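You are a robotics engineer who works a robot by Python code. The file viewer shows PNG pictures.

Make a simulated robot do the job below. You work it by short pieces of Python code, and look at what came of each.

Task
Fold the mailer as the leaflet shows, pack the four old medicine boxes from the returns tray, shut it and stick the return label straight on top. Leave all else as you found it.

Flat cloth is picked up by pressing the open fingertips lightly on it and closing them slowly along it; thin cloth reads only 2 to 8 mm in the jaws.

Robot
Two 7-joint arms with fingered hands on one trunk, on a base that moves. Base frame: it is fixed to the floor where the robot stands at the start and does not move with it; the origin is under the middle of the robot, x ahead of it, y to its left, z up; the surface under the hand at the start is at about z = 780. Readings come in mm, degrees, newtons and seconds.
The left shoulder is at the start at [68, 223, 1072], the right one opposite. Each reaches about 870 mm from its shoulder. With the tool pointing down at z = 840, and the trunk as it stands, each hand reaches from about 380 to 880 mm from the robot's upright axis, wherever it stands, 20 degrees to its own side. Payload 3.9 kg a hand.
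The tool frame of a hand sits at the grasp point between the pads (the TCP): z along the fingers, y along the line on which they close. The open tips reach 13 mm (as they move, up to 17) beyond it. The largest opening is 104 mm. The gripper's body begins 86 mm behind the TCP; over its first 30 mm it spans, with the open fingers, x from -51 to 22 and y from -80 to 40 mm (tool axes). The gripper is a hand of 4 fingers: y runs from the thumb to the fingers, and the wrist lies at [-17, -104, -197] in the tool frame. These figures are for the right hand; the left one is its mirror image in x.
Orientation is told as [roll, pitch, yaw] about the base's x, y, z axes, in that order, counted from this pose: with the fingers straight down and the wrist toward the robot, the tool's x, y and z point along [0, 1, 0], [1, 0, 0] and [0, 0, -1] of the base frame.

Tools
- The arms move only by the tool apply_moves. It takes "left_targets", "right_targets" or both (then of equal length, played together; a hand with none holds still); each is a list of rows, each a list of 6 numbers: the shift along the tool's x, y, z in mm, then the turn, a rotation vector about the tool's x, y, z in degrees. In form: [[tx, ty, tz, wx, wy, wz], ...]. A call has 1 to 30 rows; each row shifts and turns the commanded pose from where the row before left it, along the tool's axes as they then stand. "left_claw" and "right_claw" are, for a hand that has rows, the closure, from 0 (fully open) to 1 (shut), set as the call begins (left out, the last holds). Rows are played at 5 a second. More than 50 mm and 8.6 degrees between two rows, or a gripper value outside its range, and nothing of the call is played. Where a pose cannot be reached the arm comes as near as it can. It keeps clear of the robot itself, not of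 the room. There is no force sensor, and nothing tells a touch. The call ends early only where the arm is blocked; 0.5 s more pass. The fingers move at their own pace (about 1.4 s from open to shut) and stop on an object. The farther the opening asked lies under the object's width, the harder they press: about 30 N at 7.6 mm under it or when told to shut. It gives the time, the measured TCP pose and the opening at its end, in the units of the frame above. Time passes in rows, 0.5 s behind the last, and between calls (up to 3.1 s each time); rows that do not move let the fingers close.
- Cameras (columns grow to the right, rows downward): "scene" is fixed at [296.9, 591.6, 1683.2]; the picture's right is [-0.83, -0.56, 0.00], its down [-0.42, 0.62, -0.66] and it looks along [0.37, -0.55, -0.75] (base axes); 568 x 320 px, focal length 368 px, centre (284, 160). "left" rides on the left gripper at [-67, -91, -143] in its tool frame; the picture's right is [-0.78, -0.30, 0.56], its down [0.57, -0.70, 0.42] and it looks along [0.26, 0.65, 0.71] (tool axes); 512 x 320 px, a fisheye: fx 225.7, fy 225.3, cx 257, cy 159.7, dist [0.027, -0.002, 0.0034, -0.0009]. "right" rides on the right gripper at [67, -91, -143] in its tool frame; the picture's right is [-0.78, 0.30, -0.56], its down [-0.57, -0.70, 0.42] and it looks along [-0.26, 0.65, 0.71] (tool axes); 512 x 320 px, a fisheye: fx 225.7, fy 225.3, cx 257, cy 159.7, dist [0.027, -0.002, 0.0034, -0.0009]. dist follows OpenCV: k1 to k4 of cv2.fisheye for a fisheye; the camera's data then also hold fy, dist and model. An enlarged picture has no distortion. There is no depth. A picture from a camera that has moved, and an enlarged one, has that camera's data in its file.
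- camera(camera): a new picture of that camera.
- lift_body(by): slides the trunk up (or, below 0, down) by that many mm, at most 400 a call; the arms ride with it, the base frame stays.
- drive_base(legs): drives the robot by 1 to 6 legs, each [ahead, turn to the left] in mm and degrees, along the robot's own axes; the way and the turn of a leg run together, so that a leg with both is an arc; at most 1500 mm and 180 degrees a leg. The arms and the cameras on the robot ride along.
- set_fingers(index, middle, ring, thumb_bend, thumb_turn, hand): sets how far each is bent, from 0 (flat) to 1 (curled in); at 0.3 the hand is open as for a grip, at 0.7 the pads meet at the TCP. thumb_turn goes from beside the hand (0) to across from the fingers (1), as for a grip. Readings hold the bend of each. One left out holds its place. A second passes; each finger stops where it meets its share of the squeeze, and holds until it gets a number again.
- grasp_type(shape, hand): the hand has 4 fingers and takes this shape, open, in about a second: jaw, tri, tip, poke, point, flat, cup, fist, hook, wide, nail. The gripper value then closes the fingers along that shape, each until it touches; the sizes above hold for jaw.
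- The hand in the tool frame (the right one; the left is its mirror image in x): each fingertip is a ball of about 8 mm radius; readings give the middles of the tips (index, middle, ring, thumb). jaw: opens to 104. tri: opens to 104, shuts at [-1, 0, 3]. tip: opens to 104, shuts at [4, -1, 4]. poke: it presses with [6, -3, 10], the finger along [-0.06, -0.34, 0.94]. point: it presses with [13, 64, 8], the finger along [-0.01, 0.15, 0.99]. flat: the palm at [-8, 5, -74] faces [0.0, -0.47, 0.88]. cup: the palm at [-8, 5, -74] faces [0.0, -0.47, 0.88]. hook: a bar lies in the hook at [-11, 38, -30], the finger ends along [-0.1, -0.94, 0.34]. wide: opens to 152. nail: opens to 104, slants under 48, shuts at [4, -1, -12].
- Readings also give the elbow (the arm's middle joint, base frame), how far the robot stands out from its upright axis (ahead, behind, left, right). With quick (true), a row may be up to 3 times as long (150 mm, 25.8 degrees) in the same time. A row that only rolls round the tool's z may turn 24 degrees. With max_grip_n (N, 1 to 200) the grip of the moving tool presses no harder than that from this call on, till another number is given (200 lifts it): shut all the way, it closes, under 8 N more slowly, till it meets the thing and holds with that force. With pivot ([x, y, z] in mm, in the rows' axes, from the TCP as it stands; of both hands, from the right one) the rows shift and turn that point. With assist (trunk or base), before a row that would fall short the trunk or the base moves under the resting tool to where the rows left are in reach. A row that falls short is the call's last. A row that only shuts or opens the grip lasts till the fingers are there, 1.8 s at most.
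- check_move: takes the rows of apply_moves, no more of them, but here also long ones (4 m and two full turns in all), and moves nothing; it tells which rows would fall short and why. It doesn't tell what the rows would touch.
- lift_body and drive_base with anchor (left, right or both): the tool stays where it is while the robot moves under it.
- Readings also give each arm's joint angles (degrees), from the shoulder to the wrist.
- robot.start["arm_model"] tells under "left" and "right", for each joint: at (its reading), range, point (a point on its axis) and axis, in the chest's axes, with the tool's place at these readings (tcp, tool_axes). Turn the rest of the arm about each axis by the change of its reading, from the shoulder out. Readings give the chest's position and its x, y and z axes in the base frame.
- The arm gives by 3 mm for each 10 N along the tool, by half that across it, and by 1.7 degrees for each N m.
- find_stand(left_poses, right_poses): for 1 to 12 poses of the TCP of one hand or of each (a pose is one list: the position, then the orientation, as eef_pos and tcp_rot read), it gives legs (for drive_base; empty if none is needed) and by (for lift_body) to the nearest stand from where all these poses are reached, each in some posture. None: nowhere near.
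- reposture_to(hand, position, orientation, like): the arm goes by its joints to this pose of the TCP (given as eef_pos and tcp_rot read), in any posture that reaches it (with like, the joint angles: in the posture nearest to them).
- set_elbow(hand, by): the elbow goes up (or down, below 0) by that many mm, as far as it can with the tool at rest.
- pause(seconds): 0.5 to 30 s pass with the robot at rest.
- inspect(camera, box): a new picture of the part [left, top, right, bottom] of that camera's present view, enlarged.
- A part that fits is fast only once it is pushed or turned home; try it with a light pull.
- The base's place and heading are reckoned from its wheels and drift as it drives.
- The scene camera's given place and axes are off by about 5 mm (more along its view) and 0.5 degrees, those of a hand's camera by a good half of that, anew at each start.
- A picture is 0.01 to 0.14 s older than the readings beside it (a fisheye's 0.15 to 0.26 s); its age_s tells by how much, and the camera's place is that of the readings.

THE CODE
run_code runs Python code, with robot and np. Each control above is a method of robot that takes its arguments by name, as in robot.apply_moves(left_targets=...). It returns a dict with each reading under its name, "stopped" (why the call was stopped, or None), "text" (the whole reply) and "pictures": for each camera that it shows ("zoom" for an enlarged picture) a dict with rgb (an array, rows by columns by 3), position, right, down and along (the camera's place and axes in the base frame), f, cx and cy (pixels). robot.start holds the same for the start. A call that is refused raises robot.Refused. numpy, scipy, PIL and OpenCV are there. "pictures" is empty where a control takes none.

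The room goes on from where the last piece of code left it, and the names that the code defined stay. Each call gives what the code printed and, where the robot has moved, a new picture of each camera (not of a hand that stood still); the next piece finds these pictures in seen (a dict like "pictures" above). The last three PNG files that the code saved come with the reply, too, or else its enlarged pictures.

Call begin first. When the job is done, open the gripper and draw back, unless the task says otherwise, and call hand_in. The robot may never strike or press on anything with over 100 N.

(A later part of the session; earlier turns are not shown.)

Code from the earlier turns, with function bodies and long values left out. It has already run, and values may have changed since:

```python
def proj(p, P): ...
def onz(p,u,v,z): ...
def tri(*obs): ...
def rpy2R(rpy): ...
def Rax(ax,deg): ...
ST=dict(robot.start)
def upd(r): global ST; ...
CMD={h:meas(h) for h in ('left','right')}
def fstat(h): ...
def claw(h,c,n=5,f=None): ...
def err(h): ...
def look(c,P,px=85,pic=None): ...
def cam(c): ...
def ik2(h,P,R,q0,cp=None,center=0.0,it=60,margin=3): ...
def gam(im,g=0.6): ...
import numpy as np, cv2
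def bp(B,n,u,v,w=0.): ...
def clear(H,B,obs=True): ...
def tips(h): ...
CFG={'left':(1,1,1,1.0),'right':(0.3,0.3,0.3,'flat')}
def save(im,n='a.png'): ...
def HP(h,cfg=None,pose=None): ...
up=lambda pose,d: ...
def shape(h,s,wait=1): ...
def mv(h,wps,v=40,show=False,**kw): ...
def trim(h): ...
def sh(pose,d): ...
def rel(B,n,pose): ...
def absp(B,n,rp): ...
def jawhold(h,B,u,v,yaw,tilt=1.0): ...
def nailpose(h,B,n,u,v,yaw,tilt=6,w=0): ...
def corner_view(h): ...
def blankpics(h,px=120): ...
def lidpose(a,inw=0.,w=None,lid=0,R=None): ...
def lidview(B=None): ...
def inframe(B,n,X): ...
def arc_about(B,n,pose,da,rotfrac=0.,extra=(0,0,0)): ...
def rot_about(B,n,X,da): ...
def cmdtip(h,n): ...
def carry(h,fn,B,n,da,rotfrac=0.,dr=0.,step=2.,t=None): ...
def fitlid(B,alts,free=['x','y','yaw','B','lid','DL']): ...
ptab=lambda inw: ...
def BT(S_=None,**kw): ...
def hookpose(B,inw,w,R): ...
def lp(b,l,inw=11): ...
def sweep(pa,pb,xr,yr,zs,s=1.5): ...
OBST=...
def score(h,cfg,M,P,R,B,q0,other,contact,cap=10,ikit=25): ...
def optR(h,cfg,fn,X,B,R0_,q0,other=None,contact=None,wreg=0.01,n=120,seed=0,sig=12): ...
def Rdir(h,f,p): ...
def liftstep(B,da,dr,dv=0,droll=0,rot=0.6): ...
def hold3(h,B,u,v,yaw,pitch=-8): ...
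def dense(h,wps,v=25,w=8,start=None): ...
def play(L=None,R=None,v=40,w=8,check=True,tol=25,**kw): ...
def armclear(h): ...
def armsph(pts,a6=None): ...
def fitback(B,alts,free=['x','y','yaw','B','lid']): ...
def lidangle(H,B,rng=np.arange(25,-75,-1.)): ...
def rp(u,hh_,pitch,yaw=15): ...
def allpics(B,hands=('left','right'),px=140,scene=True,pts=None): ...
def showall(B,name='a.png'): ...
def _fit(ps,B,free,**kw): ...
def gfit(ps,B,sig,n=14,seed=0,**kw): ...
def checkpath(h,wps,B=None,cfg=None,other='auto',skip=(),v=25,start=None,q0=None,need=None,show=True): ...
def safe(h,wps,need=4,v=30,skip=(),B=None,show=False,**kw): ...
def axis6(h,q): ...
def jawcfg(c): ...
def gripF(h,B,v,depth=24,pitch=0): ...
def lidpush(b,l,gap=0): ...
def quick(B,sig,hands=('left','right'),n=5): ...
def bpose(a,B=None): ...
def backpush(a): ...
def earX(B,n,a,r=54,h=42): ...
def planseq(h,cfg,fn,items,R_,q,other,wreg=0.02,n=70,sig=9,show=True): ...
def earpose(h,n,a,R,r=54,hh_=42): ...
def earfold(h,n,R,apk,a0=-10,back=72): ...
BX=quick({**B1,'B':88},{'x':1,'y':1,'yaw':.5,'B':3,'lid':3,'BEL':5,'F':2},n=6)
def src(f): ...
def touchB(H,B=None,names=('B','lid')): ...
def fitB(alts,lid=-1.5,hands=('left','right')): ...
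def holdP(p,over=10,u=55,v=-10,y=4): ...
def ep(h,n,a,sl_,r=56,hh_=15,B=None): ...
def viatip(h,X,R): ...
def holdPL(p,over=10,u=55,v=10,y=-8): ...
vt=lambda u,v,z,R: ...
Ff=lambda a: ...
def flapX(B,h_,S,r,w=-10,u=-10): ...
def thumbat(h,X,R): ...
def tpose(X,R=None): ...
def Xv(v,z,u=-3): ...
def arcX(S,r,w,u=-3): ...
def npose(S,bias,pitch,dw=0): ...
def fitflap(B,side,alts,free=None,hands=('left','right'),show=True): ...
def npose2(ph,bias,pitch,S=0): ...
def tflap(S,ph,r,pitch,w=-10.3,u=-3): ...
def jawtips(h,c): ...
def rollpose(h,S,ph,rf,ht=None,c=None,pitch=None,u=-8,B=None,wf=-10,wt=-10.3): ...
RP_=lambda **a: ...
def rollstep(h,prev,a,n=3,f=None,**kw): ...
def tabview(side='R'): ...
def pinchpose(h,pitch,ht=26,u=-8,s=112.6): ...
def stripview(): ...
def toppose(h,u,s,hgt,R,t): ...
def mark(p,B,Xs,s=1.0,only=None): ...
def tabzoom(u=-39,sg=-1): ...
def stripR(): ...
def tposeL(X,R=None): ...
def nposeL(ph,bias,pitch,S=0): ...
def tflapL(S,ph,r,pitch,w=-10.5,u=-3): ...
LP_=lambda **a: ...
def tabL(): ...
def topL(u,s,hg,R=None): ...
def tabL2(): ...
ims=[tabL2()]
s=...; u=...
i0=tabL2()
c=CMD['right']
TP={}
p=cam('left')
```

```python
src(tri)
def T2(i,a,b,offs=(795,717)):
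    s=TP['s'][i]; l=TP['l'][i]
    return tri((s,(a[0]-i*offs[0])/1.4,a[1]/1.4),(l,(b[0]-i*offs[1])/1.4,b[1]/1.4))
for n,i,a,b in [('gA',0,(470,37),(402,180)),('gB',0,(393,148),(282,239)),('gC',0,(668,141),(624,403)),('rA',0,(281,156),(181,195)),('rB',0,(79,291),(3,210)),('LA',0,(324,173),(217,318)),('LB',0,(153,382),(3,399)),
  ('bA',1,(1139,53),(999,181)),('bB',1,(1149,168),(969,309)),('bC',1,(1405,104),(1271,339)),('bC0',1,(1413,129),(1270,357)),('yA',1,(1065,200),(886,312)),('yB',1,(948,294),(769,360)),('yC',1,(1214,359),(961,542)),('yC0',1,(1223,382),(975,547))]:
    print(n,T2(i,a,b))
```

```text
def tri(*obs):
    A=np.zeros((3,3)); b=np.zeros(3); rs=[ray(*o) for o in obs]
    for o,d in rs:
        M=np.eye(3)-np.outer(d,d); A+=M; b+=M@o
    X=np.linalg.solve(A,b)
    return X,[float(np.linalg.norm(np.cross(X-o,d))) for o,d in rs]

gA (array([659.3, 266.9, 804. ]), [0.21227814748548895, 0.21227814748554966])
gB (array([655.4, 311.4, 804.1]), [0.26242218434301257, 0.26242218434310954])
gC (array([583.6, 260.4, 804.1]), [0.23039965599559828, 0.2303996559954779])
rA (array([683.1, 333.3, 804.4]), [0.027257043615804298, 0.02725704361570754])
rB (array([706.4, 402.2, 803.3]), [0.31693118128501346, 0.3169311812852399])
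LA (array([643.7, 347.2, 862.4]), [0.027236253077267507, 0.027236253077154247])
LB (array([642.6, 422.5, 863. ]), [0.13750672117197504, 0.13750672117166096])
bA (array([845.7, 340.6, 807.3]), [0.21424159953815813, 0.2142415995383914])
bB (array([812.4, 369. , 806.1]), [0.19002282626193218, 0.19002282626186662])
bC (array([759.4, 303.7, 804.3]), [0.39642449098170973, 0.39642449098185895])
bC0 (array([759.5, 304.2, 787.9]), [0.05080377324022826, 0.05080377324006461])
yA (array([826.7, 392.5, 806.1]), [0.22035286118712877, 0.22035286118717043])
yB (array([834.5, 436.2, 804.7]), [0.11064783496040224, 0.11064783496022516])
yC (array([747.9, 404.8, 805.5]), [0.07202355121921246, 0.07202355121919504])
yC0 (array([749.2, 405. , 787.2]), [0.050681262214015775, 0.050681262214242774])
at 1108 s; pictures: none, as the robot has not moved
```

```python
print(T2(0,(413,184),(313,387)),T2(0,(434,195),(331,415)),onz(TP['s'][0],457/1.4,181/1.4,861),onz(TP['s'][0],756/1.4,370/1.4,861),onz(TP['s'][0],637/1.4,378/1.4,862.5))
for (u,v) in ((300,20),(500,240),(715,470)): print('rim',np.round(onz(TP['l'][0],u/1.4,v/1.4,803),1),end=' ')
for (u,v) in ((720,345),(830,610),(868,700)): print('rimL',np.round(onz(TP['l'][1],(u-717)/1.4,v/1.4,803),1),end=' ')
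MB={'green':dict(c=(619.5,285.9),L=76,W=44.7,yaw=4.9),'red':dict(c=(673.4,375.0),L=72.7,W=45,yaw=71.3),'blue':dict(c=(802.5,322.2),L=84.1,W=43.8,yaw=50.9),'yellow':dict(c=(791.2,420.5),L=79.8,W=44.4,yaw=-8.9)}
I3=np.eye(3)
OBST['tray']=(np.array([712,350,782.5]),np.array([228,105,2.5]),I3)
OBST['rimR']=(np.array([712,249,792.]),np.array([228,4,11.]),I3); OBST['rimL']=(np.array([712,455,792.]),np.array([228,4,11.]),I3)
OBST['disp']=(np.array([560,383,821.]),np.array([62,60,40.]),I3); OBST['label']=(np.array([586,385,861.]),np.array([58,38.5,1.]),I3)
for n,b in MB.items(): OBST[n]=(np.array([*b['c'],794.]),np.array([b['L']/2,b['W']/2,9.5]),Rax('z',b['yaw']))
shape('left','tri'); claw('left',0.05,n=4); fstat('left')
def tricfg(c): b=0.3+0.4*c; return (b,b,0.95,b)
CFG['left']=tricfg(0.05)
def grasp(n,yaw,roll=0,pitch=0,z=796.5,d=(0,0)):
    R=rpy2R([roll,pitch,yaw]); return np.array([MB[n]['c'][0]+d[0],MB[n]['c'][1]+d[1],z])-R@np.array([0,0,3.]),R
q0=np.array(ST['left_joint angles'])
for n,y,r,c in [('green',4.9,0,0.05),('green',4.9,8,0.05),('red',-108.7,0,0.08),('red',-108.7,-10,0.08),('red',71.3,0,0.08),('blue',-39.1,0,0.35),('yellow',-8.9,0,0.0)]:
    P=grasp(n,y,r); H=HP('left',tricfg(c),P); q,e,pts,mg=ik2('left',*P,q0,center=0.1); H['arm']=armsph(*axis6('left',q))
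    print('\n',n,y,r,np.round(q),round(e),round(mg),round(np.linalg.norm(pts[5]-pts[1])),sorted([(round(d),a) for a,d in clear(H,BT()).items() if a[1] not in ('table','tray')])[:6],end='')
```

```text
(array([619.8, 334.9, 861.6]), [0.11102827772944031, 0.11102827772942045]) (array([612.4, 334.7, 862.2]), [0.30792313419073103, 0.30792313419077066]) [609.9 326.7 861. ] [503.7 324.2 861. ] [529.9 345.3 862.5]
rim [725.8 257.1 803. ] rim [632.4 256.  803. ] rim [564.2 254.2 803. ] rimL [851.2 451.1 803. ] rimL [748.2 451.9 803. ] rimL [719.1 452.  803. ] left w 97.3 bend [0.33, 0.32, 0.95, 0.32, 0.98] tips [[-12.4, 55.1, 3.3], [12.0, 58.5, 3.8], [29.9, -6.6, -53.7], [-0.3, -57.6, 2.4]]

 green 4.9 0 [  5.  51. -38. 107.  12. -54.  57.] 0 37 439 [(-3, ('ring', 'disp')), (7, ('index', 'green')), (9, ('thumb', 'green')), (12, ('middle', 'green')), (12, ('palm', 'disp')), (15, ('ring', 'label'))]
 green 4.9 8 [  8.  49. -41. 106.   6. -61.  57.] 0 38 437 [(3, ('ring', 'disp')), (7, ('index', 'green')), (9, ('thumb', 'green')), (12, ('middle', 'green')), (15, ('index', 'rimR')), (17, ('thumb', 'rimR'))]
 red -108.7 0 [  52.   36.  -35.   28.   90.  -93. -119.] 8 22 642 [(-3, ('index', 'label')), (2, ('middle', 'green')), (7, ('index', 'red')), (8, ('index', 'green')), (10, ('thumb', 'red')), (12, ('middle', 'red'))]
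 red -108.7 -10 [  52.   37.  -42.   32.   92.  -96. -110.] 30 19 641 [(3, ('middle', 'green')), (7, ('index', 'label')), (8, ('index', 'green')), (8, ('index', 'red')), (10, ('thumb', 'red')), (12, ('middle', 'red'))]
 red 71.3 0 [ 17.  18. -15.  77. -15. -87.  88.] 0 28 527 [(-5, ('ring', 'label')), (2, ('thumb', 'green')), (7, ('index', 'red')), (8, ('palm', 'label')), (9, ('middle', 'rimL')), (10, ('thumb', 'label'))]
 blue -39.1 0 [ 48.  28. -21.  34.  69. -53. -52.] 0 32 638 [(10, ('index', 'blue')), (12, ('middle', 'blue')), (12, ('thumb', 'blue')), (20, ('ring', 'blue')), (27, ('index', 'rimR')), (38, ('middle', 'rimR'))]
 yellow -8.9 0 [ 37.  39. -29.  50.  58. -42.  -9.] 0 48 620 [(7, ('index', 'yellow')), (10, ('thumb', 'yellow')), (12, ('middle', 'yellow')), (12, ('thumb', 'rimL')), (21, ('middle', 'rimL')), (21, ('ring', 'rimL'))]
at 1112 s; pictures: scene, left
```

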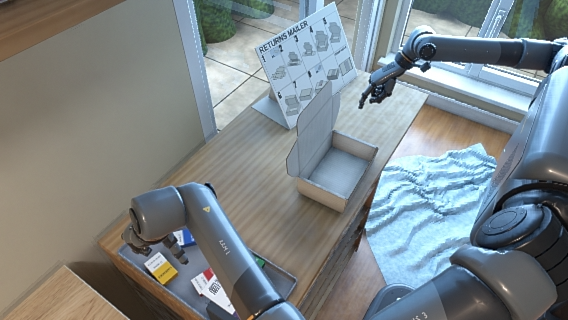

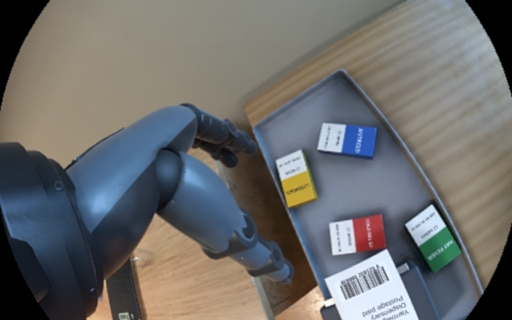

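```python
claw('left',0.0,n=2); CFG['left']=tricfg(0)
g=grasp('yellow',-8.9,d=(0,-1))
safe('left',[up(g,110),up(g,35)],need=5,v=30,show=True); trim('left')
safe('left',[up(g,2)],need=2,v=8,show=True); print(np.round(tips('left'),1))
def drawbox(p,n,s=1.0,z=804.5):
    b=MB[n]; R=Rax('z',b['yaw']); P=np.array([[*b['c'],z]])+np.array([[x*b['L']/2,y*b['W']/2,0] for x,y in((1,1),(1,-1),(-1,-1),(-1,1))])@R.T
    im=cv2.resize(p['rgb'],None,fx=s,fy=s).copy(); pts=np.array([proj(p,X) for X in P])*s; cv2.polylines(im,[pts.round().astype(np.int32)],True,(255,0,255),1); return im
save(drawbox(look('left',[*MB['yellow']['c'],800],px=150),'yellow',1.2))
```

```text
left path: ik 0.0 margin 51 j2 65 hh 644 | index/yellow 26@11 middle/yellow 26@11 thumb/yellow 28@11 thumb/rimL 29@11 middle/rimL 33@11 of 11
left at [794.8 419.8 837.2] [ 0.  -0.3 -8.9] err [3.6 0.3 2.7] [-0.  -0.3  0. ] q [ 39.  46. -36.  58.  61. -43.  -2.]
left path: ik 0.0 margin 49 j2 44 hh 641 | middle/tray 4@2 index/tray 5@2 thumb/tray 7@2 index/yellow 8@2 middle/table 10@2 of 2
left at [790.1 418.7 800.2] [-0.3  0.2 -8.9] err [-1.1 -0.8 -1.3] [-0.3  0.2  0. ] q [ 39.  42. -37.  51.  63. -39.  -6.]
[[846.  398.2 798. ]
 [850.1 420.2 795.2]
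 [788.4 449.5 853.8]
 [729.8 428.5 799.8]]
at 1124 s; pictures: scene, left, a.png
```

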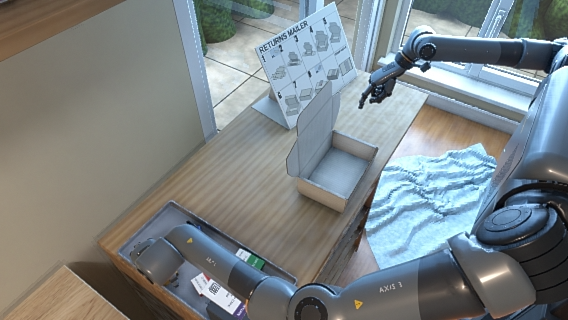

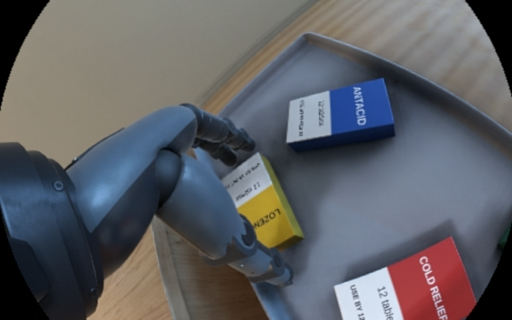

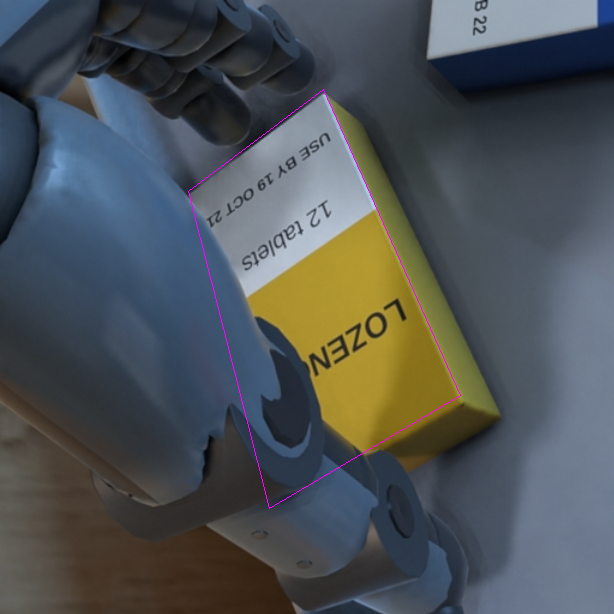

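```python
mv('left',[up(g,0.5)],v=3)
claw('left',0.6,n=7,f=8); fstat('left'); CFG['left']=tricfg(0.24)
mv('left',[up(g,15)],v=6); fstat('left')
yel=OBST.pop('yellow')
Rp=rpy2R([0,0,BX['yaw']])
def placep(u,v,h,R=None): R=Rp if R is None else R; return bp(BT(),'base',u,v,h)-R@np.array([0,0,3.]),R
safe('left',[sh(g,[-10,-10,70]),(np.array([720,300,925.]),rpy2R([0,3,-5])),(np.array([565,130,915.]),Rp),placep(-6,30,112),placep(-4,-52,108)],need=8,v=30,show=True); fstat('left')
Bn=quick(BX,dict(x=1,y=1,yaw=1,F=1,B=1),n=2); showall(Bn)
```

```text
left w 74.8 bend [0.4, 0.4, 1.0, 0.42, 1.0] tips [[-10.7, 45.8, 3.1], [10.8, 47.0, 3.2], [29.7, -5.4, -63.7], [0.4, -45.8, 2.7]]
left w 74.9 bend [0.4, 0.4, 1.0, 0.42, 0.99] tips [[-10.7, 46.8, 2.5], [10.8, 47.0, 3.2], [29.7, -5.4, -63.7], [0.4, -45.8, 2.7]]
left path: ik 0.0 margin 14 j2 63 hh 76 | middle/DL 18@35 middle/lid 21@39 index/DL 26@33 thumb/rimL 27@0 index/lid 28@37 of 49
left at [ 567.8 -155.4  894.3] [-0.1  0.5  2.7] err [-2.6  1.4  1. ] [-0.1  0.5  0. ] q [ 41.  -0. -69.  87.   1. -93.  82.]
left w 75.2 bend [0.4, 0.4, 1.0, 0.42, 1.0] tips [[-11.6, 45.3, 3.8], [10.8, 47.0, 3.2], [30.1, -2.9, -64.2], [0.4, -45.8, 2.7]]
fit {'x': 574.19, 'y': -107.05, 'yaw': 2.76, 'F': 83.59, 'B': 86.62} med res 0.58 {'T': 50, 'DR': 88, 'DL': 37, 'FER': 13, 'BER': 15, 'IR': 28, 'base': 32, 'F': 72, 'FEL': 27, 'SL': 40, 'IL': 48, 'SR': 32, 'BEL': 1}
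at 1136 s; pictures: scene, left, a.png
```

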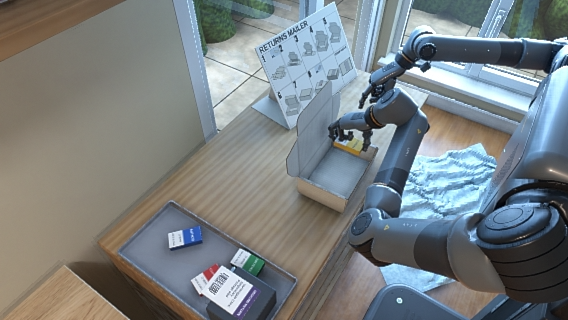

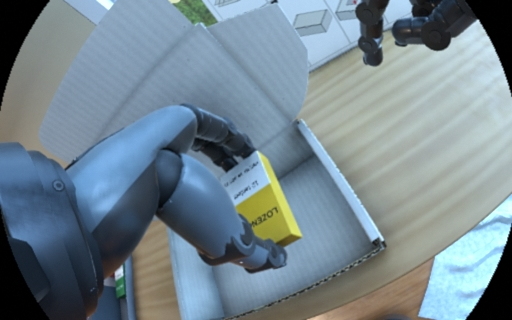

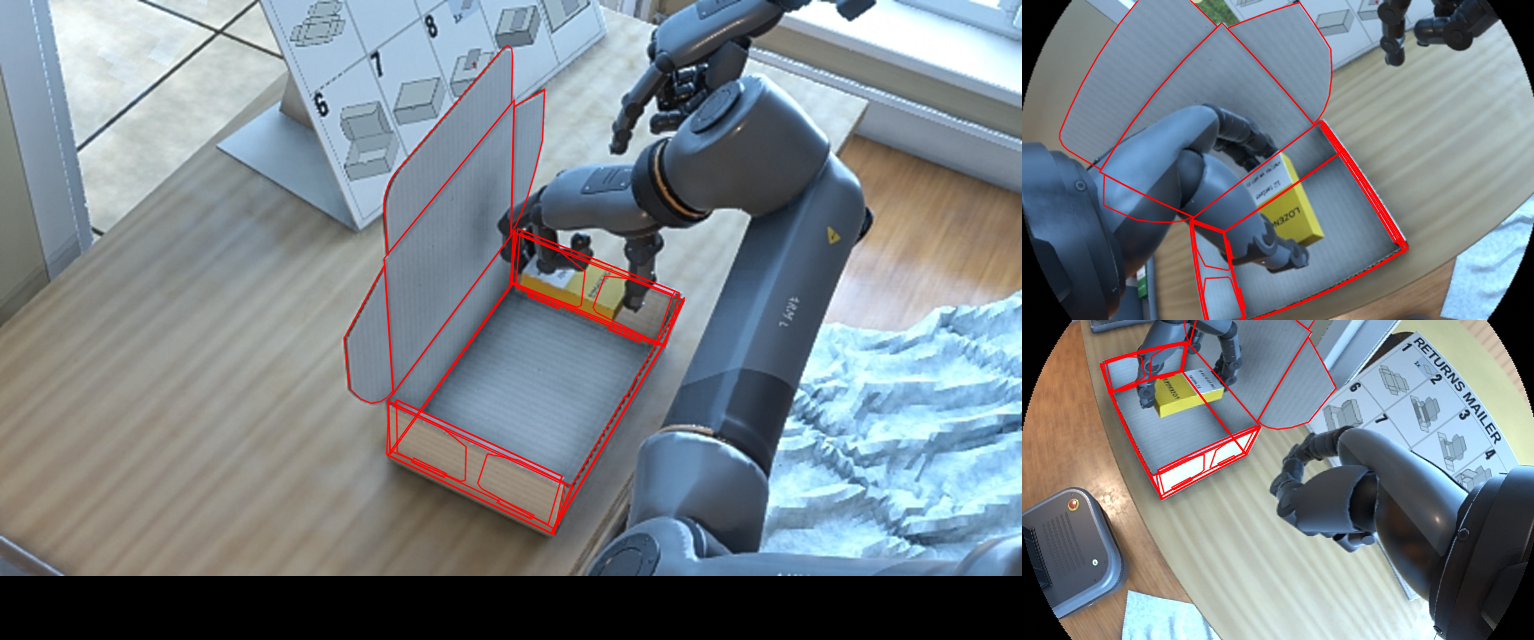

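```python
BX.update({k:Bn[k] for k in('x','y','yaw','F','B')}); Rp=rpy2R([0,0,BX['yaw']])
def put(u,v,h,copen,R=None,hold=0.24):
    P=placep(u,v,h,R)
    checkpath('left',[placep(u,v,108,R),P],cfg=tricfg(copen),skip=[],need=3)
    mv('left',[placep(u,v,100,R),placep(u,v,h+16,R)],v=15); trim('left')
    mv('left',[P],v=4,show=True)
    claw('left',copen,n=4); CFG['left']=tricfg(copen); fstat('left')
    mv('left',[placep(u,v,h+20,R)],v=8); mv('left',[placep(u-3,v,105,R)],v=20)
put(-3,-52,13,0.11)
safe('left',[placep(-10,40,112),(np.array([565,130,915.]),Rp)],need=8,v=30)
save(gam(look('scene',bp(BX,'base',0,0,20),px=120)['rgb'],.8))
```

```text
left path: ik 0.0 margin 15 j2 0 hh 74 | middle/base 4@4 index/base 5@4 thumb/base 6@4 middle/table 6@4 index/table 7@4 of 4
left at [ 574.3 -158.5  797.1] [-0.1 -0.3  2.6] err [ 0.6  0.6 -1.2] [-0.1 -0.3 -0.2] q [ 41.  -1. -77.  73.   1. -79.  90.]
left w 90.1 bend [0.35, 0.35, 0.95, 0.36, 0.98] tips [[-12.0, 54.0, 3.5], [10.9, 54.4, 3.5], [30.9, -6.9, -54.8], [0.0, -55.3, 2.9]]
left path: ik 0.0 margin 18 j2 25 hh 86 | middle/DL 19@14 middle/lid 21@0 index/DL 23@15 index/lid 26@0 thumb/F 37@0 of 20
at 1147 s; pictures: scene, left, a.png
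```

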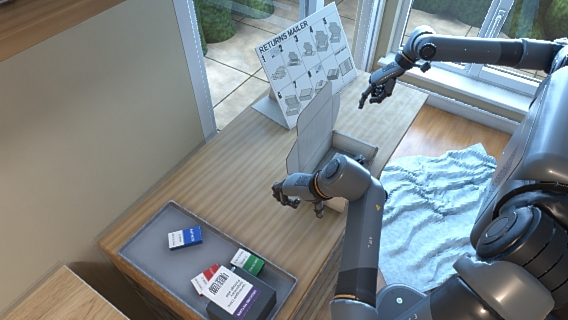

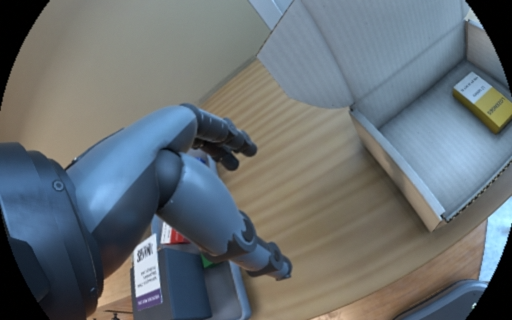

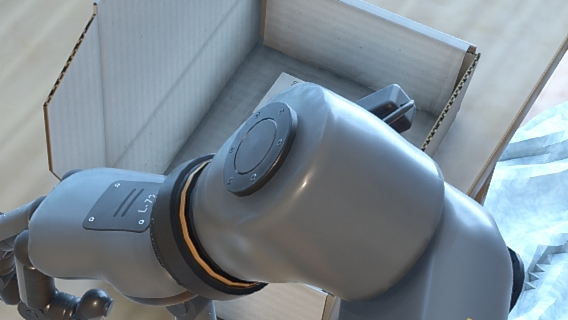

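```python
OBST['rimR']=(np.array([712,251,792.]),np.array([228,5,11.]),I3)
claw('left',0.03,n=3); CFG['left']=tricfg(0.03)
for r,d in ((10,-3),(14,-3),(18,-3)):
    P=grasp('green',4.9,r,d=(0,d)); H=HP('left',pose=P); print(r,sorted([(round(d),a) for a,d in clear(H,BT()).items()])[:7])
g=grasp('green',4.9,14,z=797,d=(0,-3))
ap=lambda g,d:(g[0]-g[1][:,2]*d,g[1])
safe('left',[ap(g,110),ap(g,35)],need=4,v=30,show=True); trim('left')
im0=drawbox(look('left',[*MB['green']['c'],800],px=150),'green',1.0)
safe('left',[ap(g,1)],need=1,v=8,show=True); print(np.round(tips('left'),1))
save(np.hstack([im0,drawbox(look('left',[*MB['green']['c'],800],px=150),'green',1.0)]))
```

```text
10 [(1, ('index', 'tray')), (4, ('middle', 'tray')), (5, ('thumb', 'tray')), (6, ('index', 'table')), (7, ('index', 'green')), (7, ('ring', 'disp')), (9, ('index', 'rimR'))]
14 [(0, ('index', 'tray')), (5, ('index', 'table')), (5, ('middle', 'tray')), (5, ('thumb', 'tray')), (7, ('index', 'green')), (8, ('index', 'rimR')), (10, ('middle', 'table'))]
18 [(-1, ('index', 'tray')), (4, ('index', 'table')), (5, ('thumb', 'tray')), (6, ('index', 'green')), (6, ('middle', 'tray')), (7, ('index', 'rimR')), (8, ('thumb', 'rimR'))]
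left path: ik 0.0 margin 15 j2 55 hh 365 | index/rimR 19@14 ring/disp 23@14 index/green 23@14 thumb/rimR 24@14 thumb/green 27@14 of 14
left at [618.9 275.6 835.8] [13.9 -0.3  5. ] err [-1.4  1.9  1.9] [-0.1 -0.3  0.1] q [ 20.  58. -54. 112.   8. -70.  66.]
left path: ik 0.0 margin 34 j2 55 hh 442 | index/tray 2@2 thumb/tray 6@2 middle/tray 7@2 index/table 7@2 index/green 7@2 of 2
left at [622.  281.  799.5] [14.3  0.3  4.9] err [ 2.4 -0.9 -1.4] [ 0.3  0.3 -0. ] q [ 19.  55. -56. 106.   6. -66.  66.]
[[678.9 274.9 792.4]
 [679.3 297.8 798.9]
 [614.  296.8 860.3]
 [563.4 276.6 797.8]]
at 1153 s; pictures: scene, left, a.png
```

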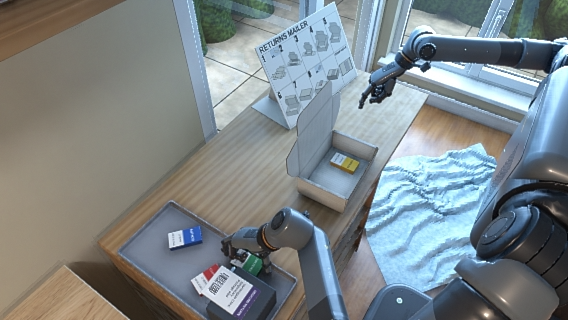

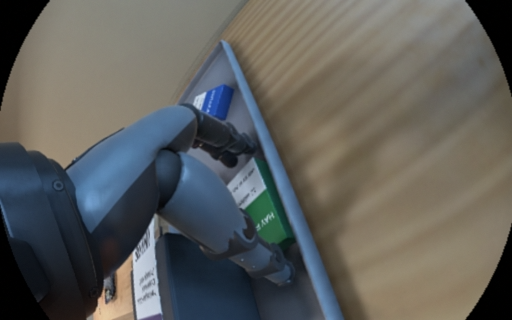

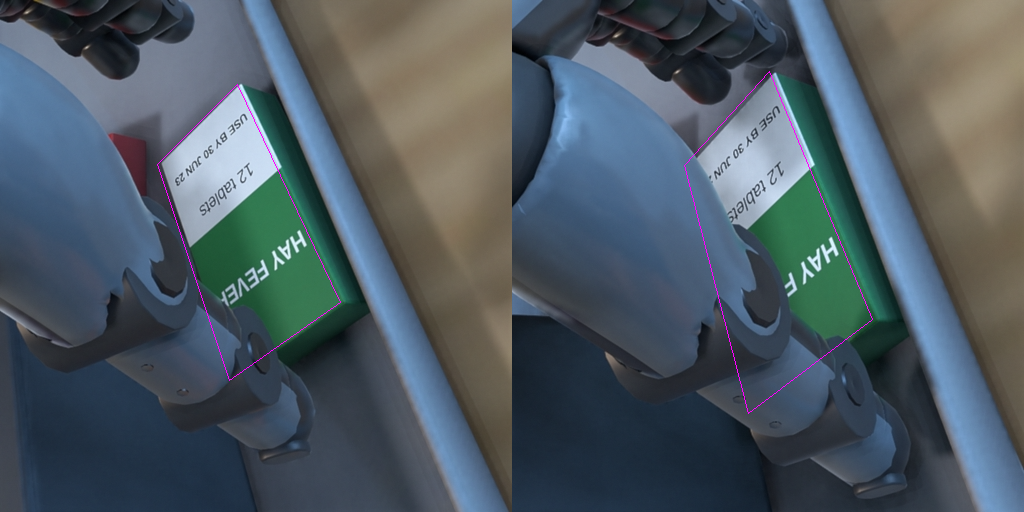

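```python
claw('left',0.6,n=7,f=8); fstat('left'); CFG['left']=tricfg(0.27)
mv('left',[sh(g,[0,0,14])],v=6); fstat('left'); OBST.pop('green')
Rg=Rax('z',BX['yaw']-4.9)@g[1]
safe('left',[sh(g,[0,-6,45]),sh(g,[-15,-40,105]),(np.array([565,130,915.]),Rg),placep(-6,30,112,Rg),placep(-4,-1,108,Rg)],need=4,v=30,show=True); fstat('left')
put(-3,-1,13.8,0.15,R=Rg)
safe('left',[placep(-10,40,112),(np.array([565,130,915.]),Rp)],need=8,v=30)
save(gam(look('left',bp(BX,'base',0,-10,20),px=150)['rgb'],.8))
```

```text
left w 71.5 bend [0.42, 0.43, 1.0, 0.43, 0.99] tips [[-11.2, 43.8, 4.4], [11.0, 43.3, 4.1], [29.4, -6.0, -63.2], [-0.5, -46.1, 3.0]]
left w 71.5 bend [0.42, 0.43, 1.0, 0.43, 0.99] tips [[-11.2, 43.8, 4.4], [11.0, 43.3, 4.1], [30.2, -5.4, -64.1], [-0.5, -46.1, 3.0]]
left path: ik 0.0 margin 10 j2 55 hh 96 | ring/disp 13@0 index/rimR 16@0 thumb/rimR 20@0 middle/DL 20@20 middle/lid 22@24 of 32
left at [ 572.1 -113.3  889.8] [14.2 -0.1  2.7] err [ 1.8 -4.3 -3.4] [ 0.2 -0.1 -0.1] q [  47.    1.  -73.   85.    6. -102.   79.]
left w 71.4 bend [0.42, 0.43, 1.0, 0.43, 0.99] tips [[-11.2, 43.8, 4.4], [11.0, 43.3, 4.1], [30.2, -5.4, -64.1], [-0.4, -45.2, 3.3]]
left path: ik 0.0 margin 12 j2 1 hh 96 | index/base 2@4 index/table 5@4 thumb/base 7@4 middle/base 7@4 thumb/table 9@4 of 4
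Traceback (most recent call last):
  File "code205", line 5, in <module>
    put(-3,-1,13.8,0.15,R=Rg)
    ~~~^^^^^^^^^^^^^^^^^^^^^^
  File "code203", line 4, in put
    checkpath('left',[placep(u,v,108,R),P],cfg=tricfg(copen),skip=[],need=3)
    ~~~~~~~~~^^^^^^^^^^^^^^^^^^^^^^^^^^^^^^^^^^^^^^^^^^^^^^^^^^^^^^^^^^^^^^^
  File "code91", line 12, in checkpath
    if need is not None and ((ws and ws[0][1][0]<need) or mh<12 or me>3): raise RuntimeError('path not clear')
                                                                          ^^^^^^^^^^^^^^^^^^^^^^^^^^^^^^^^^^^^
RuntimeError: path not clear
at 1160 s; pictures: scene, left
```

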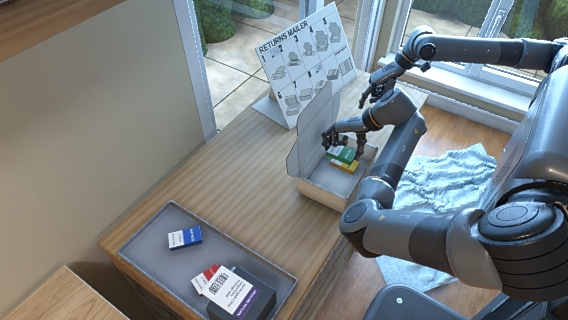

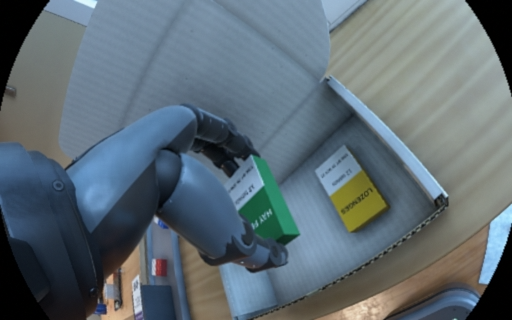

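```python
def put(u,v,h,copen,R=None):
    P=placep(u,v,h,R)
    checkpath('left',[placep(u,v,108,R),P],cfg=tricfg(copen),skip=[],need=1.5)
    mv('left',[placep(u,v,100,R),placep(u,v,h+16,R)],v=15); trim('left')
    mv('left',[P],v=4,show=True)
    claw('left',copen,n=4); CFG['left']=tricfg(copen); fstat('left')
    mv('left',[placep(u,v,h+20,R)],v=8); mv('left',[placep(u-3,v,105,R)],v=20)
put(-3,-1,14.2,0.15,R=Rg)
safe('left',[placep(-10,40,112),(np.array([565,130,915.]),Rp)],need=8,v=30)
save(gam(look('left',bp(BX,'base',0,-10,20),px=150)['rgb'],.8))
q0=np.array([37,39,-29,60,58,-42,-9.])
for y in (71.3,-108.7):
  for r in (-20,-12,0,12,20):
    Rr=rpy2R([r,0,y]); 
    for dx in (0,4):
        d=Rax('z',-18.7)@[dx,0,0]; P=grasp('red',y,r,z=797,d=d[:2]); H=HP('left',tricfg(0.1),P); q,e,pts,mg=ik2('left',*P,q0,center=0.1); H['arm']=armsph(*axis6('left',q))
        print(y,r,dx,np.round(q),round(e),round(mg),round(np.linalg.norm(pts[5]-pts[1])),sorted([(round(d),a) for a,d in clear(H,BT()).items() if a[1] not in ('table','tray','red')])[:3])
```

```text
left path: ik 0.0 margin 12 j2 1 hh 96 | index/base 3@4 index/table 5@4 thumb/base 7@4 middle/base 8@4 thumb/table 9@4 of 4
left at [ 571.7 -106.8  800.3] [14.1  0.3  2.6] err [0.4 2.1 0.9] [ 0.1  0.3 -0.2] q [ 43.   0. -79.  74.   4. -91.  83.]
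left w 88.2 bend [0.36, 0.36, 0.95, 0.36, 0.98] tips [[-12.3, 52.4, 4.2], [11.8, 51.1, 3.8], [30.3, -7.0, -54.2], [-0.2, -52.7, 3.6]]
left path: ik 0.0 margin 14 j2 25 hh 116 | middle/DL 20@10 middle/lid 23@0 index/DL 25@11 index/lid 28@7 thumb/F 39@0 of 16
71.3 -20 0 [  6.   5.  -1.  86. -28. -65.  87.] 0 28 488 [(-9, ('palm', 'label')), (-9, ('ring', 'label')), (-8, ('palm', 'disp'))]
71.3 -20 4 [  6.   5.  -1.  85. -28. -65.  87.] 0 28 491 [(-9, ('palm', 'label')), (-9, ('ring', 'label')), (-8, ('palm', 'disp'))]
71.3 -12 0 [ 10.   6.  -2.  82. -28. -73.  84.] 0 29 501 [(-10, ('ring', 'label')), (-3, ('thumb', 'label')), (-1, ('palm', 'label'))]
71.3 -12 4 [ 11.   6.  -2.  81. -28. -73.  84.] 0 29 504 [(-10, ('ring', 'label')), (-1, ('palm', 'label')), (1, ('thumb', 'label'))]
71.3 0 0 [ 18.   7.  -3.  74. -28. -83.  79.] 0 30 527 [(-5, ('ring', 'label')), (9, ('palm', 'label')), (10, ('middle', 'rimL'))]
71.3 0 4 [ 18.   7.  -3.  73. -28. -83.  80.] 0 30 530 [(-1, ('ring', 'label')), (9, ('palm', 'label')), (11, ('middle', 'rimL'))]
71.3 12 0 [ 26.   8.  -5.  63. -28. -90.  76.] 0 25 559 [(1, ('ring', 'label')), (11, ('middle', 'rimL')), (20, ('palm', 'label'))]
71.3 12 4 [ 27.   8.  -5.  61. -27. -90.  76.] 0 25 563 [(5, ('ring', 'label')), (12, ('middle', 'rimL')), (22, ('index', 'rimL'))]
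71.3 20 0 [ 32.   9.  -8.  53. -25. -94.  75.] 0 21 583 [(9, ('ring', 'label')), (11, ('middle', 'rimL')), (20, ('index', 'rimL'))]
71.3 20 4 [ 33.   9.  -8.  52. -25. -94.  75.] 0 21 586 [(12, ('ring', 'label')), (13, ('middle', 'rimL')), (22, ('index', 'rimL'))]
-108.7 -20 0 [  53.   37.  -46.   34.   92.  -99. -103.] 49 16 639 [(15, ('index', 'disp')), (16, ('thumb', 'rimL')), (17, ('index', 'label'))]
-108.7 -20 4 [  54.   37.  -46.   34.   92. -100. -102.] 53 15 640 [(17, ('thumb', 'rimL')), (19, ('index', 'disp')), (21, ('index', 'label'))]
-108.7 -12 0 [  61.   29.  -44.   12.   90.  -98. -118.] 35 10 642 [(9, ('index', 'label')), (15, ('index', 'disp')), (16, ('thumb', 'rimL'))]
-108.7 -12 4 [  61.   29.  -45.   11.   90.  -98. -118.] 38 9 641 [(13, ('index', 'label')), (17, ('thumb', 'rimL')), (19, ('index', 'disp'))]
-108.7 0 0 [  50.   37.  -35.   31.   91.  -92. -118.] 9 23 641 [(-3, ('index', 'label')), (14, ('palm', 'label')), (15, ('index', 'disp'))]
-108.7 0 4 [  51.   37.  -36.   31.   91.  -92. -117.] 11 23 641 [(1, ('index', 'label')), (16, ('thumb', 'rimL')), (17, ('palm', 'label'))]
-108.7 12 0 [  37.   41.  -21.   49.   87.  -88. -119.] 0 27 625 [(-10, ('index', 'label')), (5, ('middle', 'label')), (5, ('palm', 'label'))]
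-108.7 12 4 [  39.   40.  -21.   47.   86.  -88. -120.] 0 27 628 [(-10, ('index', 'label')), (6, ('palm', 'label')), (9, ('middle', 'label'))]
-108.7 20 0 [  30.   42.  -16.   58.   88.  -84. -122.] 0 31 611 [(-12, ('index', 'label')), (-4, ('middle', 'label')), (-3, ('index', 'disp'))]
-108.7 20 4 [  31.   42.  -16.   56.   88.  -84. -123.] 0 31 613 [(-12, ('index', 'label')), (0, ('middle', 'label')), (1, ('index', 'disp'))]
at 1170 s; pictures: scene, left, a.png
```

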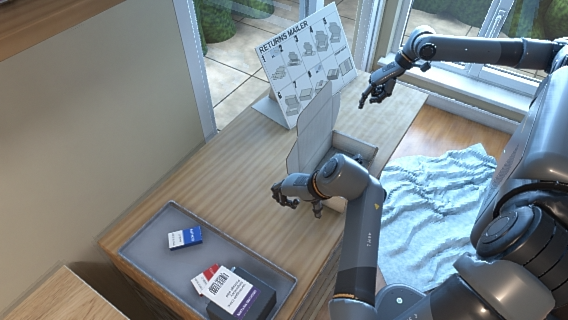

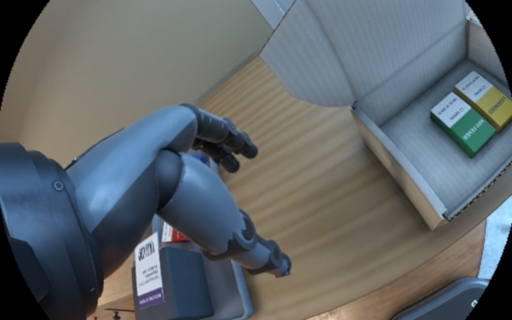

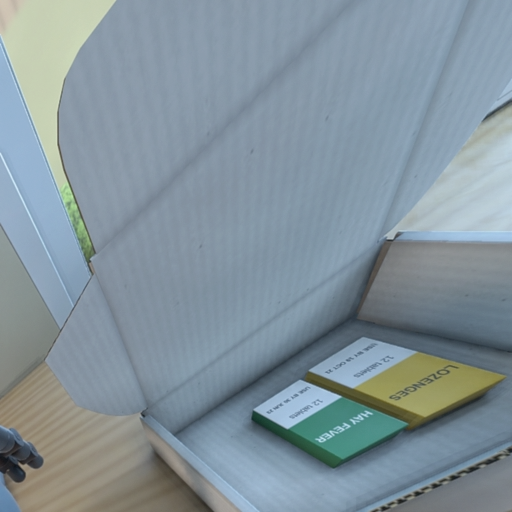

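```python
claw('left',0.08,n=3); CFG['left']=tricfg(0.08)
d=Rax('z',-18.7)@[5,0,0]; g=grasp('red',71.3,18,z=797,d=d[:2])
w=[(np.array([660,230,925.]),rpy2R([8,0,35])),sh(ap(g,110),[5,0,0]),sh(ap(g,35),[2,0,0])]
safe('left',w,need=5,v=30,show=True); trim('left')
im0=drawbox(look('left',[*MB['red']['c'],800],px=150),'red',1.0)
i1=look('scene',[650,385,850],px=70)['rgb']
checkpath('left',[ap(g,1)],v=5,skip=[('index','tray'),('index','table')])
save(np.hstack([im0,np.pad(i1,((0,192),(0,0),(0,0)))]))
```

```text
left path: ik 0.0 margin 12 j2 47 hh 359 | index/red 22@25 thumb/red 26@25 ring/label 26@25 middle/red 28@25 middle/rimL 30@25 of 25
left at [693.4 371.9 836. ] [18.4 -0.3 71.1] err [2.1 2.3 2.9] [ 0.4  0.3 -0.2] q [  40.   33.  -46.   65.   18. -101.   93.]
left path: ik 0.0 margin 14 j2 31 hh 466 | thumb/tray 6@6 index/red 7@6 middle/tray 7@6 thumb/red 10@6 thumb/table 11@6 of 6
at 1175 s; pictures: scene, left, a.png
```

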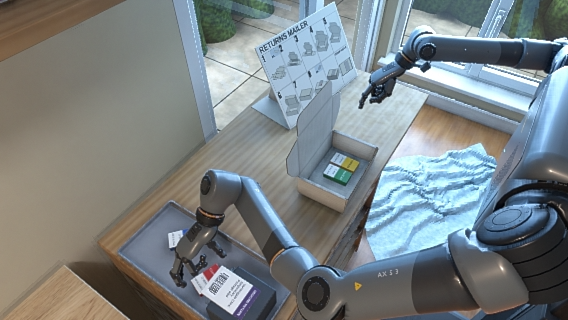

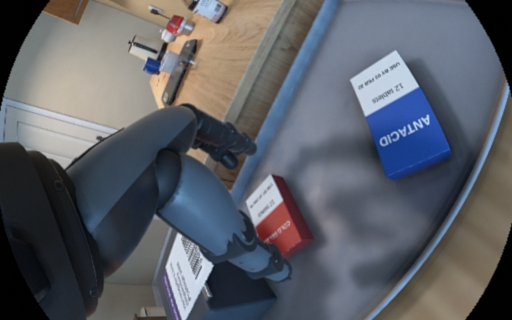

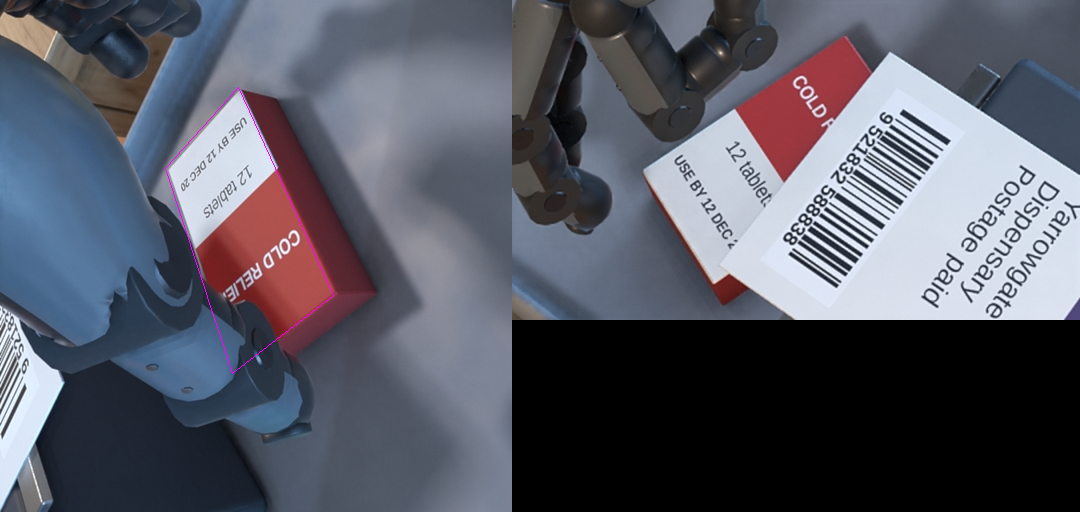

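```python
mv('left',[ap(g,1)],v=6,show=True); print(np.round(tips('left'),1))
i1=look('scene',[650,385,850],px=70)['rgb']
claw('left',0.6,n=7,f=8); fstat('left'); CFG['left']=tricfg(0.3); OBST.pop('red')
mv('left',[sh(g,[3,0,8]),sh(g,[25,-5,16])],v=6); fstat('left')
Rr_=Rax('z',BX['yaw']-71.3)@g[1]
safe('left',[sh(g,[35,-15,60]),(np.array([690,280,915.]),Rax('z',-25)@g[1]),(np.array([565,130,915.]),Rr_),placep(-6,47,108,Rr_)],need=4,v=30,show=True); fstat('left')
checkpath('left',[placep(-3,47,14.5,Rr_)],cfg=tricfg(0.18))
save(np.hstack([i1,look('scene',[620,385,850],px=70)['rgb']]))
```

```text
left at [677.3 373.4 799.6] [17.9  0.1 71.7] err [-2.   0.4 -1.2] [-0.1 -0.1  0.4] q [ 37.  33. -48.  64.  18. -98.  96.]
[[705.2 422.9 792.2]
 [683.3 429.  799.7]
 [663.6 370.7 860.5]
 [658.5 319.2 798.4]]
left w 68.9 bend [0.42, 0.42, 1.0, 0.45, 1.0] tips [[-10.8, 44.0, 4.3], [10.6, 43.3, 3.9], [29.5, -5.1, -63.2], [0.1, -40.9, 2.8]]
left w 68.9 bend [0.42, 0.42, 1.0, 0.45, 1.0] tips [[-10.8, 44.0, 4.3], [10.6, 43.3, 3.9], [29.5, -5.1, -63.2], [0.1, -40.9, 2.8]]
left path: ik 0.0 margin 11 j2 29 hh 135 | middle/DL 20@29 middle/lid 22@33 index/tray 27@0 index/DL 30@29 thumb/tray 31@0 of 37
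left at [563.1 -61.1 893. ] [17.7  0.   2.9] err [-2.9  0.2 -0.2] [-0.3 -0.   0.1] q [  44.    9.  -74.   95.    5. -107.   77.]
left w 68.8 bend [0.42, 0.42, 1.0, 0.45, 1.0] tips [[-10.8, 44.0, 4.3], [10.6, 43.3, 3.9], [29.5, -5.1, -63.2], [0.1, -40.9, 2.8]]
left path: ik 0.0 margin 11 j2 6 hh 133 | index/base 2@3 index/table 5@3 thumb/base 7@3 middle/base 9@3 thumb/table 9@3 of 3
at 1186 s; pictures: scene, left, a.png
```

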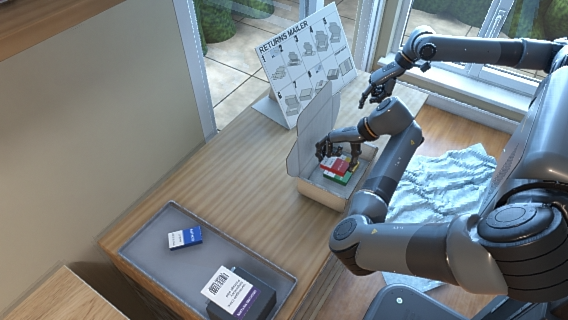

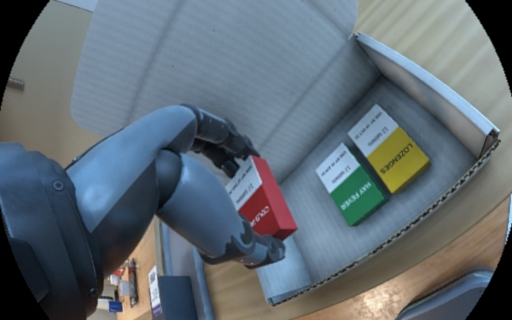

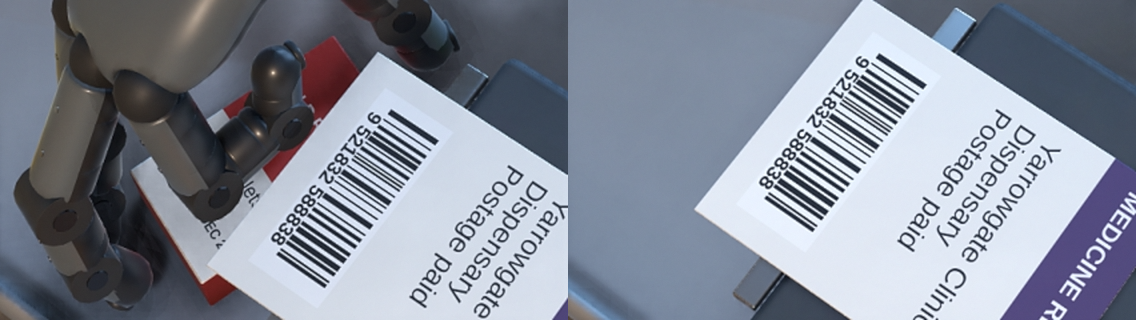

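```python
put(-3,50,14.5,0.18,R=Rr_)
claw('left',0.3,n=2); CFG['left']=tricfg(0.3)
g=grasp('blue',-39.1,0,pitch=-3,z=797.5)
safe('left',[placep(-10,70,112),(np.array([570,130,915.]),Rp),(np.array([700,270,915.]),rpy2R([0,0,-20])),up(g,80),up(g,35)],need=5,v=30,show=True); trim('left')
im0=drawbox(look('left',[*MB['blue']['c'],800],px=150),'blue',1.0,z=806)
save(np.hstack([im0,np.pad(gam(look('scene',bp(BX,'base',0,0,20),px=120)['rgb'],.8),((0,192),(0,0),(0,0)))]))
```

```text
left path: ik 0.0 margin 8 j2 7 hh 135 | index/base 2@4 index/table 5@4 thumb/base 7@4 middle/base 9@4 thumb/table 9@4 of 4
left at [569.6 -57.8 799.5] [18.2  0.1  2.9] err [ 0.8  0.4 -0.2] [0.2 0.1 0.1] q [ 41.   7. -80.  82.   3. -94.  82.]
left w 85.9 bend [0.37, 0.37, 0.95, 0.37, 0.99] tips [[-11.2, 49.4, 4.1], [11.1, 51.1, 4.2], [29.9, -7.2, -53.4], [0.3, -52.0, 2.0]]
left path: ik 0.0 margin 12 j2 64 hh 153 | middle/DL 21@8 middle/lid 26@0 thumb/blue 27@39 index/blue 30@39 index/DL 30@9 of 39
left at [802.1 320.8 833.2] [ -0.1  -3.  -39.1] err [-0.3 -1.5 -2.3] [-0.1  0.1 -0. ] q [ 48.  42. -44.  50.  90. -46. -42.]
at 1201 s; pictures: scene, left, a.png
```

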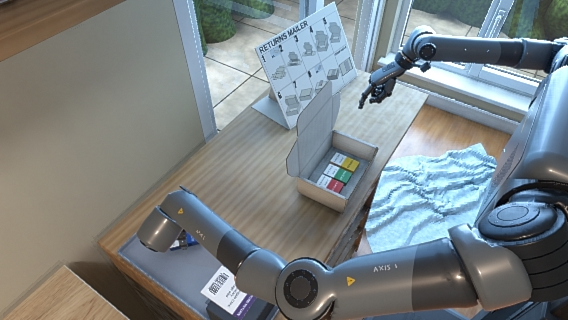

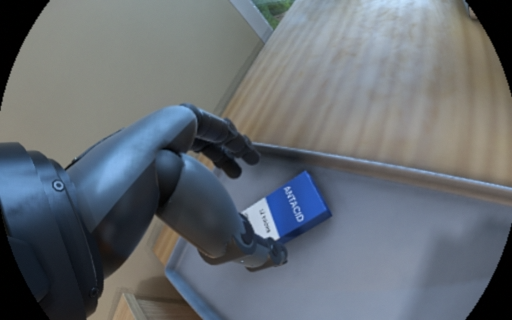

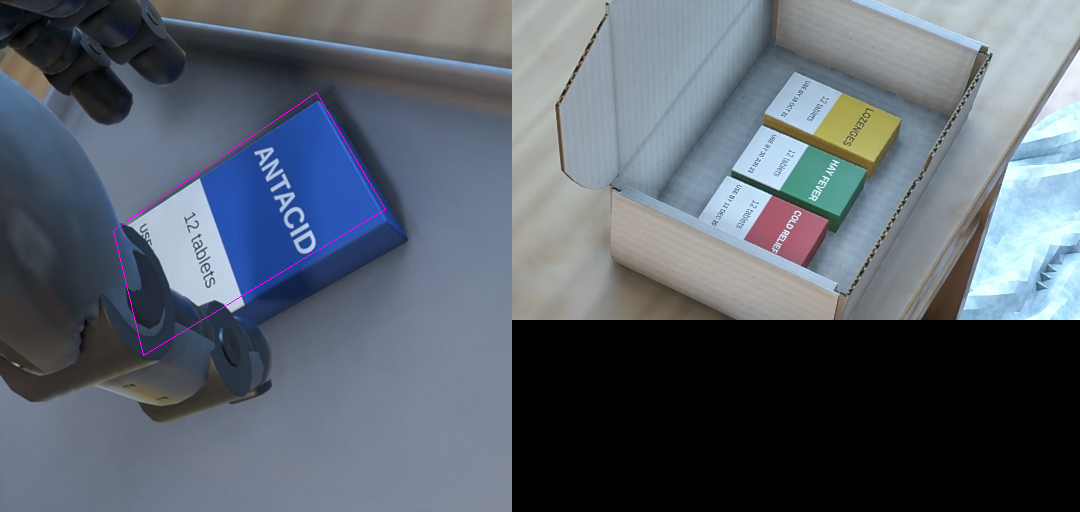

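```python
safe('left',[up(g,0)],need=2,v=7,show=True); print(np.round(tips('left'),1))
claw('left',0.85,n=7,f=8); fstat('left'); CFG['left']=tricfg(0.6); OBST.pop('blue')
mv('left',[up(g,15)],v=6)
Rb_=Rax('z',BX['yaw']+39.1)@g[1]
safe('left',[sh(g,[-10,-10,70]),(np.array([700,260,915.]),Rax('z',20)@g[1]),(np.array([565,130,915.]),Rb_),placep(-3,0,108,Rb_)],need=4,v=30,show=True); fstat('left')
put(-2,0,35,0.42,R=Rb_)
safe('left',[placep(-10,70,112),(np.array([560,170,915.]),Rp)],need=8,v=30)
Bn=quick(BX,dict(x=1,y=1,yaw=1,F=1,B=1),n=2)
save(np.hstack([gam(look('left',bp(BX,'base',0,-10,20),px=130)['rgb'],.8),gam(look('right',bp(BX,'base',0,0,20),px=130)['rgb'],.8)]))
```

```text
left path: ik 0.0 margin 36 j2 38 hh 605 | thumb/tray 2@2 middle/tray 6@2 index/tray 6@2 thumb/table 7@2 middle/table 11@2 of 2
left at [803.4 324.4 801. ] [ -0.3  -2.9 -39. ] err [1.  2.1 0.5] [-0.2  0.3  0.1] q [ 50.  36. -42.  38.  92. -46. -51.]
[[831.5 288.2 799.9]
 [844.3 304.8 799.8]
 [814.7 354.1 853.8]
 [769.2 352.5 795.9]]
left w 38.9 bend [0.56, 0.56, 1.0, 0.54, 1.0] tips [[-9.0, 26.2, 4.4], [11.0, 26.1, 3.5], [30.3, -6.0, -64.0], [-0.3, -31.0, 3.1]]
left path: ik 0.0 margin 15 j2 58 hh 124 | middle/DL 28@30 middle/lid 29@34 thumb/tray 31@0 index/tray 34@0 middle/tray 34@0 of 40
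left at [ 573.  -106.6  893.4] [ 0.2 -2.8  2.6] err [2.  0.6 0.1] [ 0.2  0.2 -0.1] q [ 39.  10. -71.  97.  -0. -93.  83.]
left w 38.7 bend [0.56, 0.56, 1.0, 0.54, 1.0] tips [[-9.0, 26.2, 4.4], [11.0, 26.1, 3.5], [30.3, -6.0, -64.0], [-0.3, -31.0, 3.1]]
left path: ik 0.0 margin 22 j2 6 hh 124 | middle/lid 19@3 middle/B 19@3 thumb/F 21@3 thumb/base 25@3 thumb/table 27@3 of 3
left at [ 569.9 -107.   819.4] [-0.3 -3.   2.9] err [-2.1  0.2 -0.9] [-0.3 -0.   0.1] q [ 36.   9. -76.  88.  -4. -83.  88.]
left w 59.9 bend [0.47, 0.47, 0.95, 0.47, 0.99] tips [[-10.3, 36.3, 4.3], [11.0, 38.7, 3.7], [30.1, -6.5, -54.4], [0.3, -38.2, 2.8]]
left path: ik 0.0 margin 14 j2 33 hh 137 | middle/DL 28@10 middle/lid 28@0 middle/RL 37@6 middle/IL 38@6 middle/SL 38@6 of 18
fit {'x': 573.54, 'y': -105.95, 'yaw': 2.38, 'F': 85.06, 'B': 86.64} med res 0.68 {'T': 50, 'DR': 64, 'F': 66, 'DL': 62, 'FER': 21, 'BER': 17, 'SR': 21, 'IR': 38, 'base': 31, 'SL': 40, 'IL': 45, 'FEL': 21, 'BEL': 26}
at 1221 s; pictures: scene, left, a.png
```

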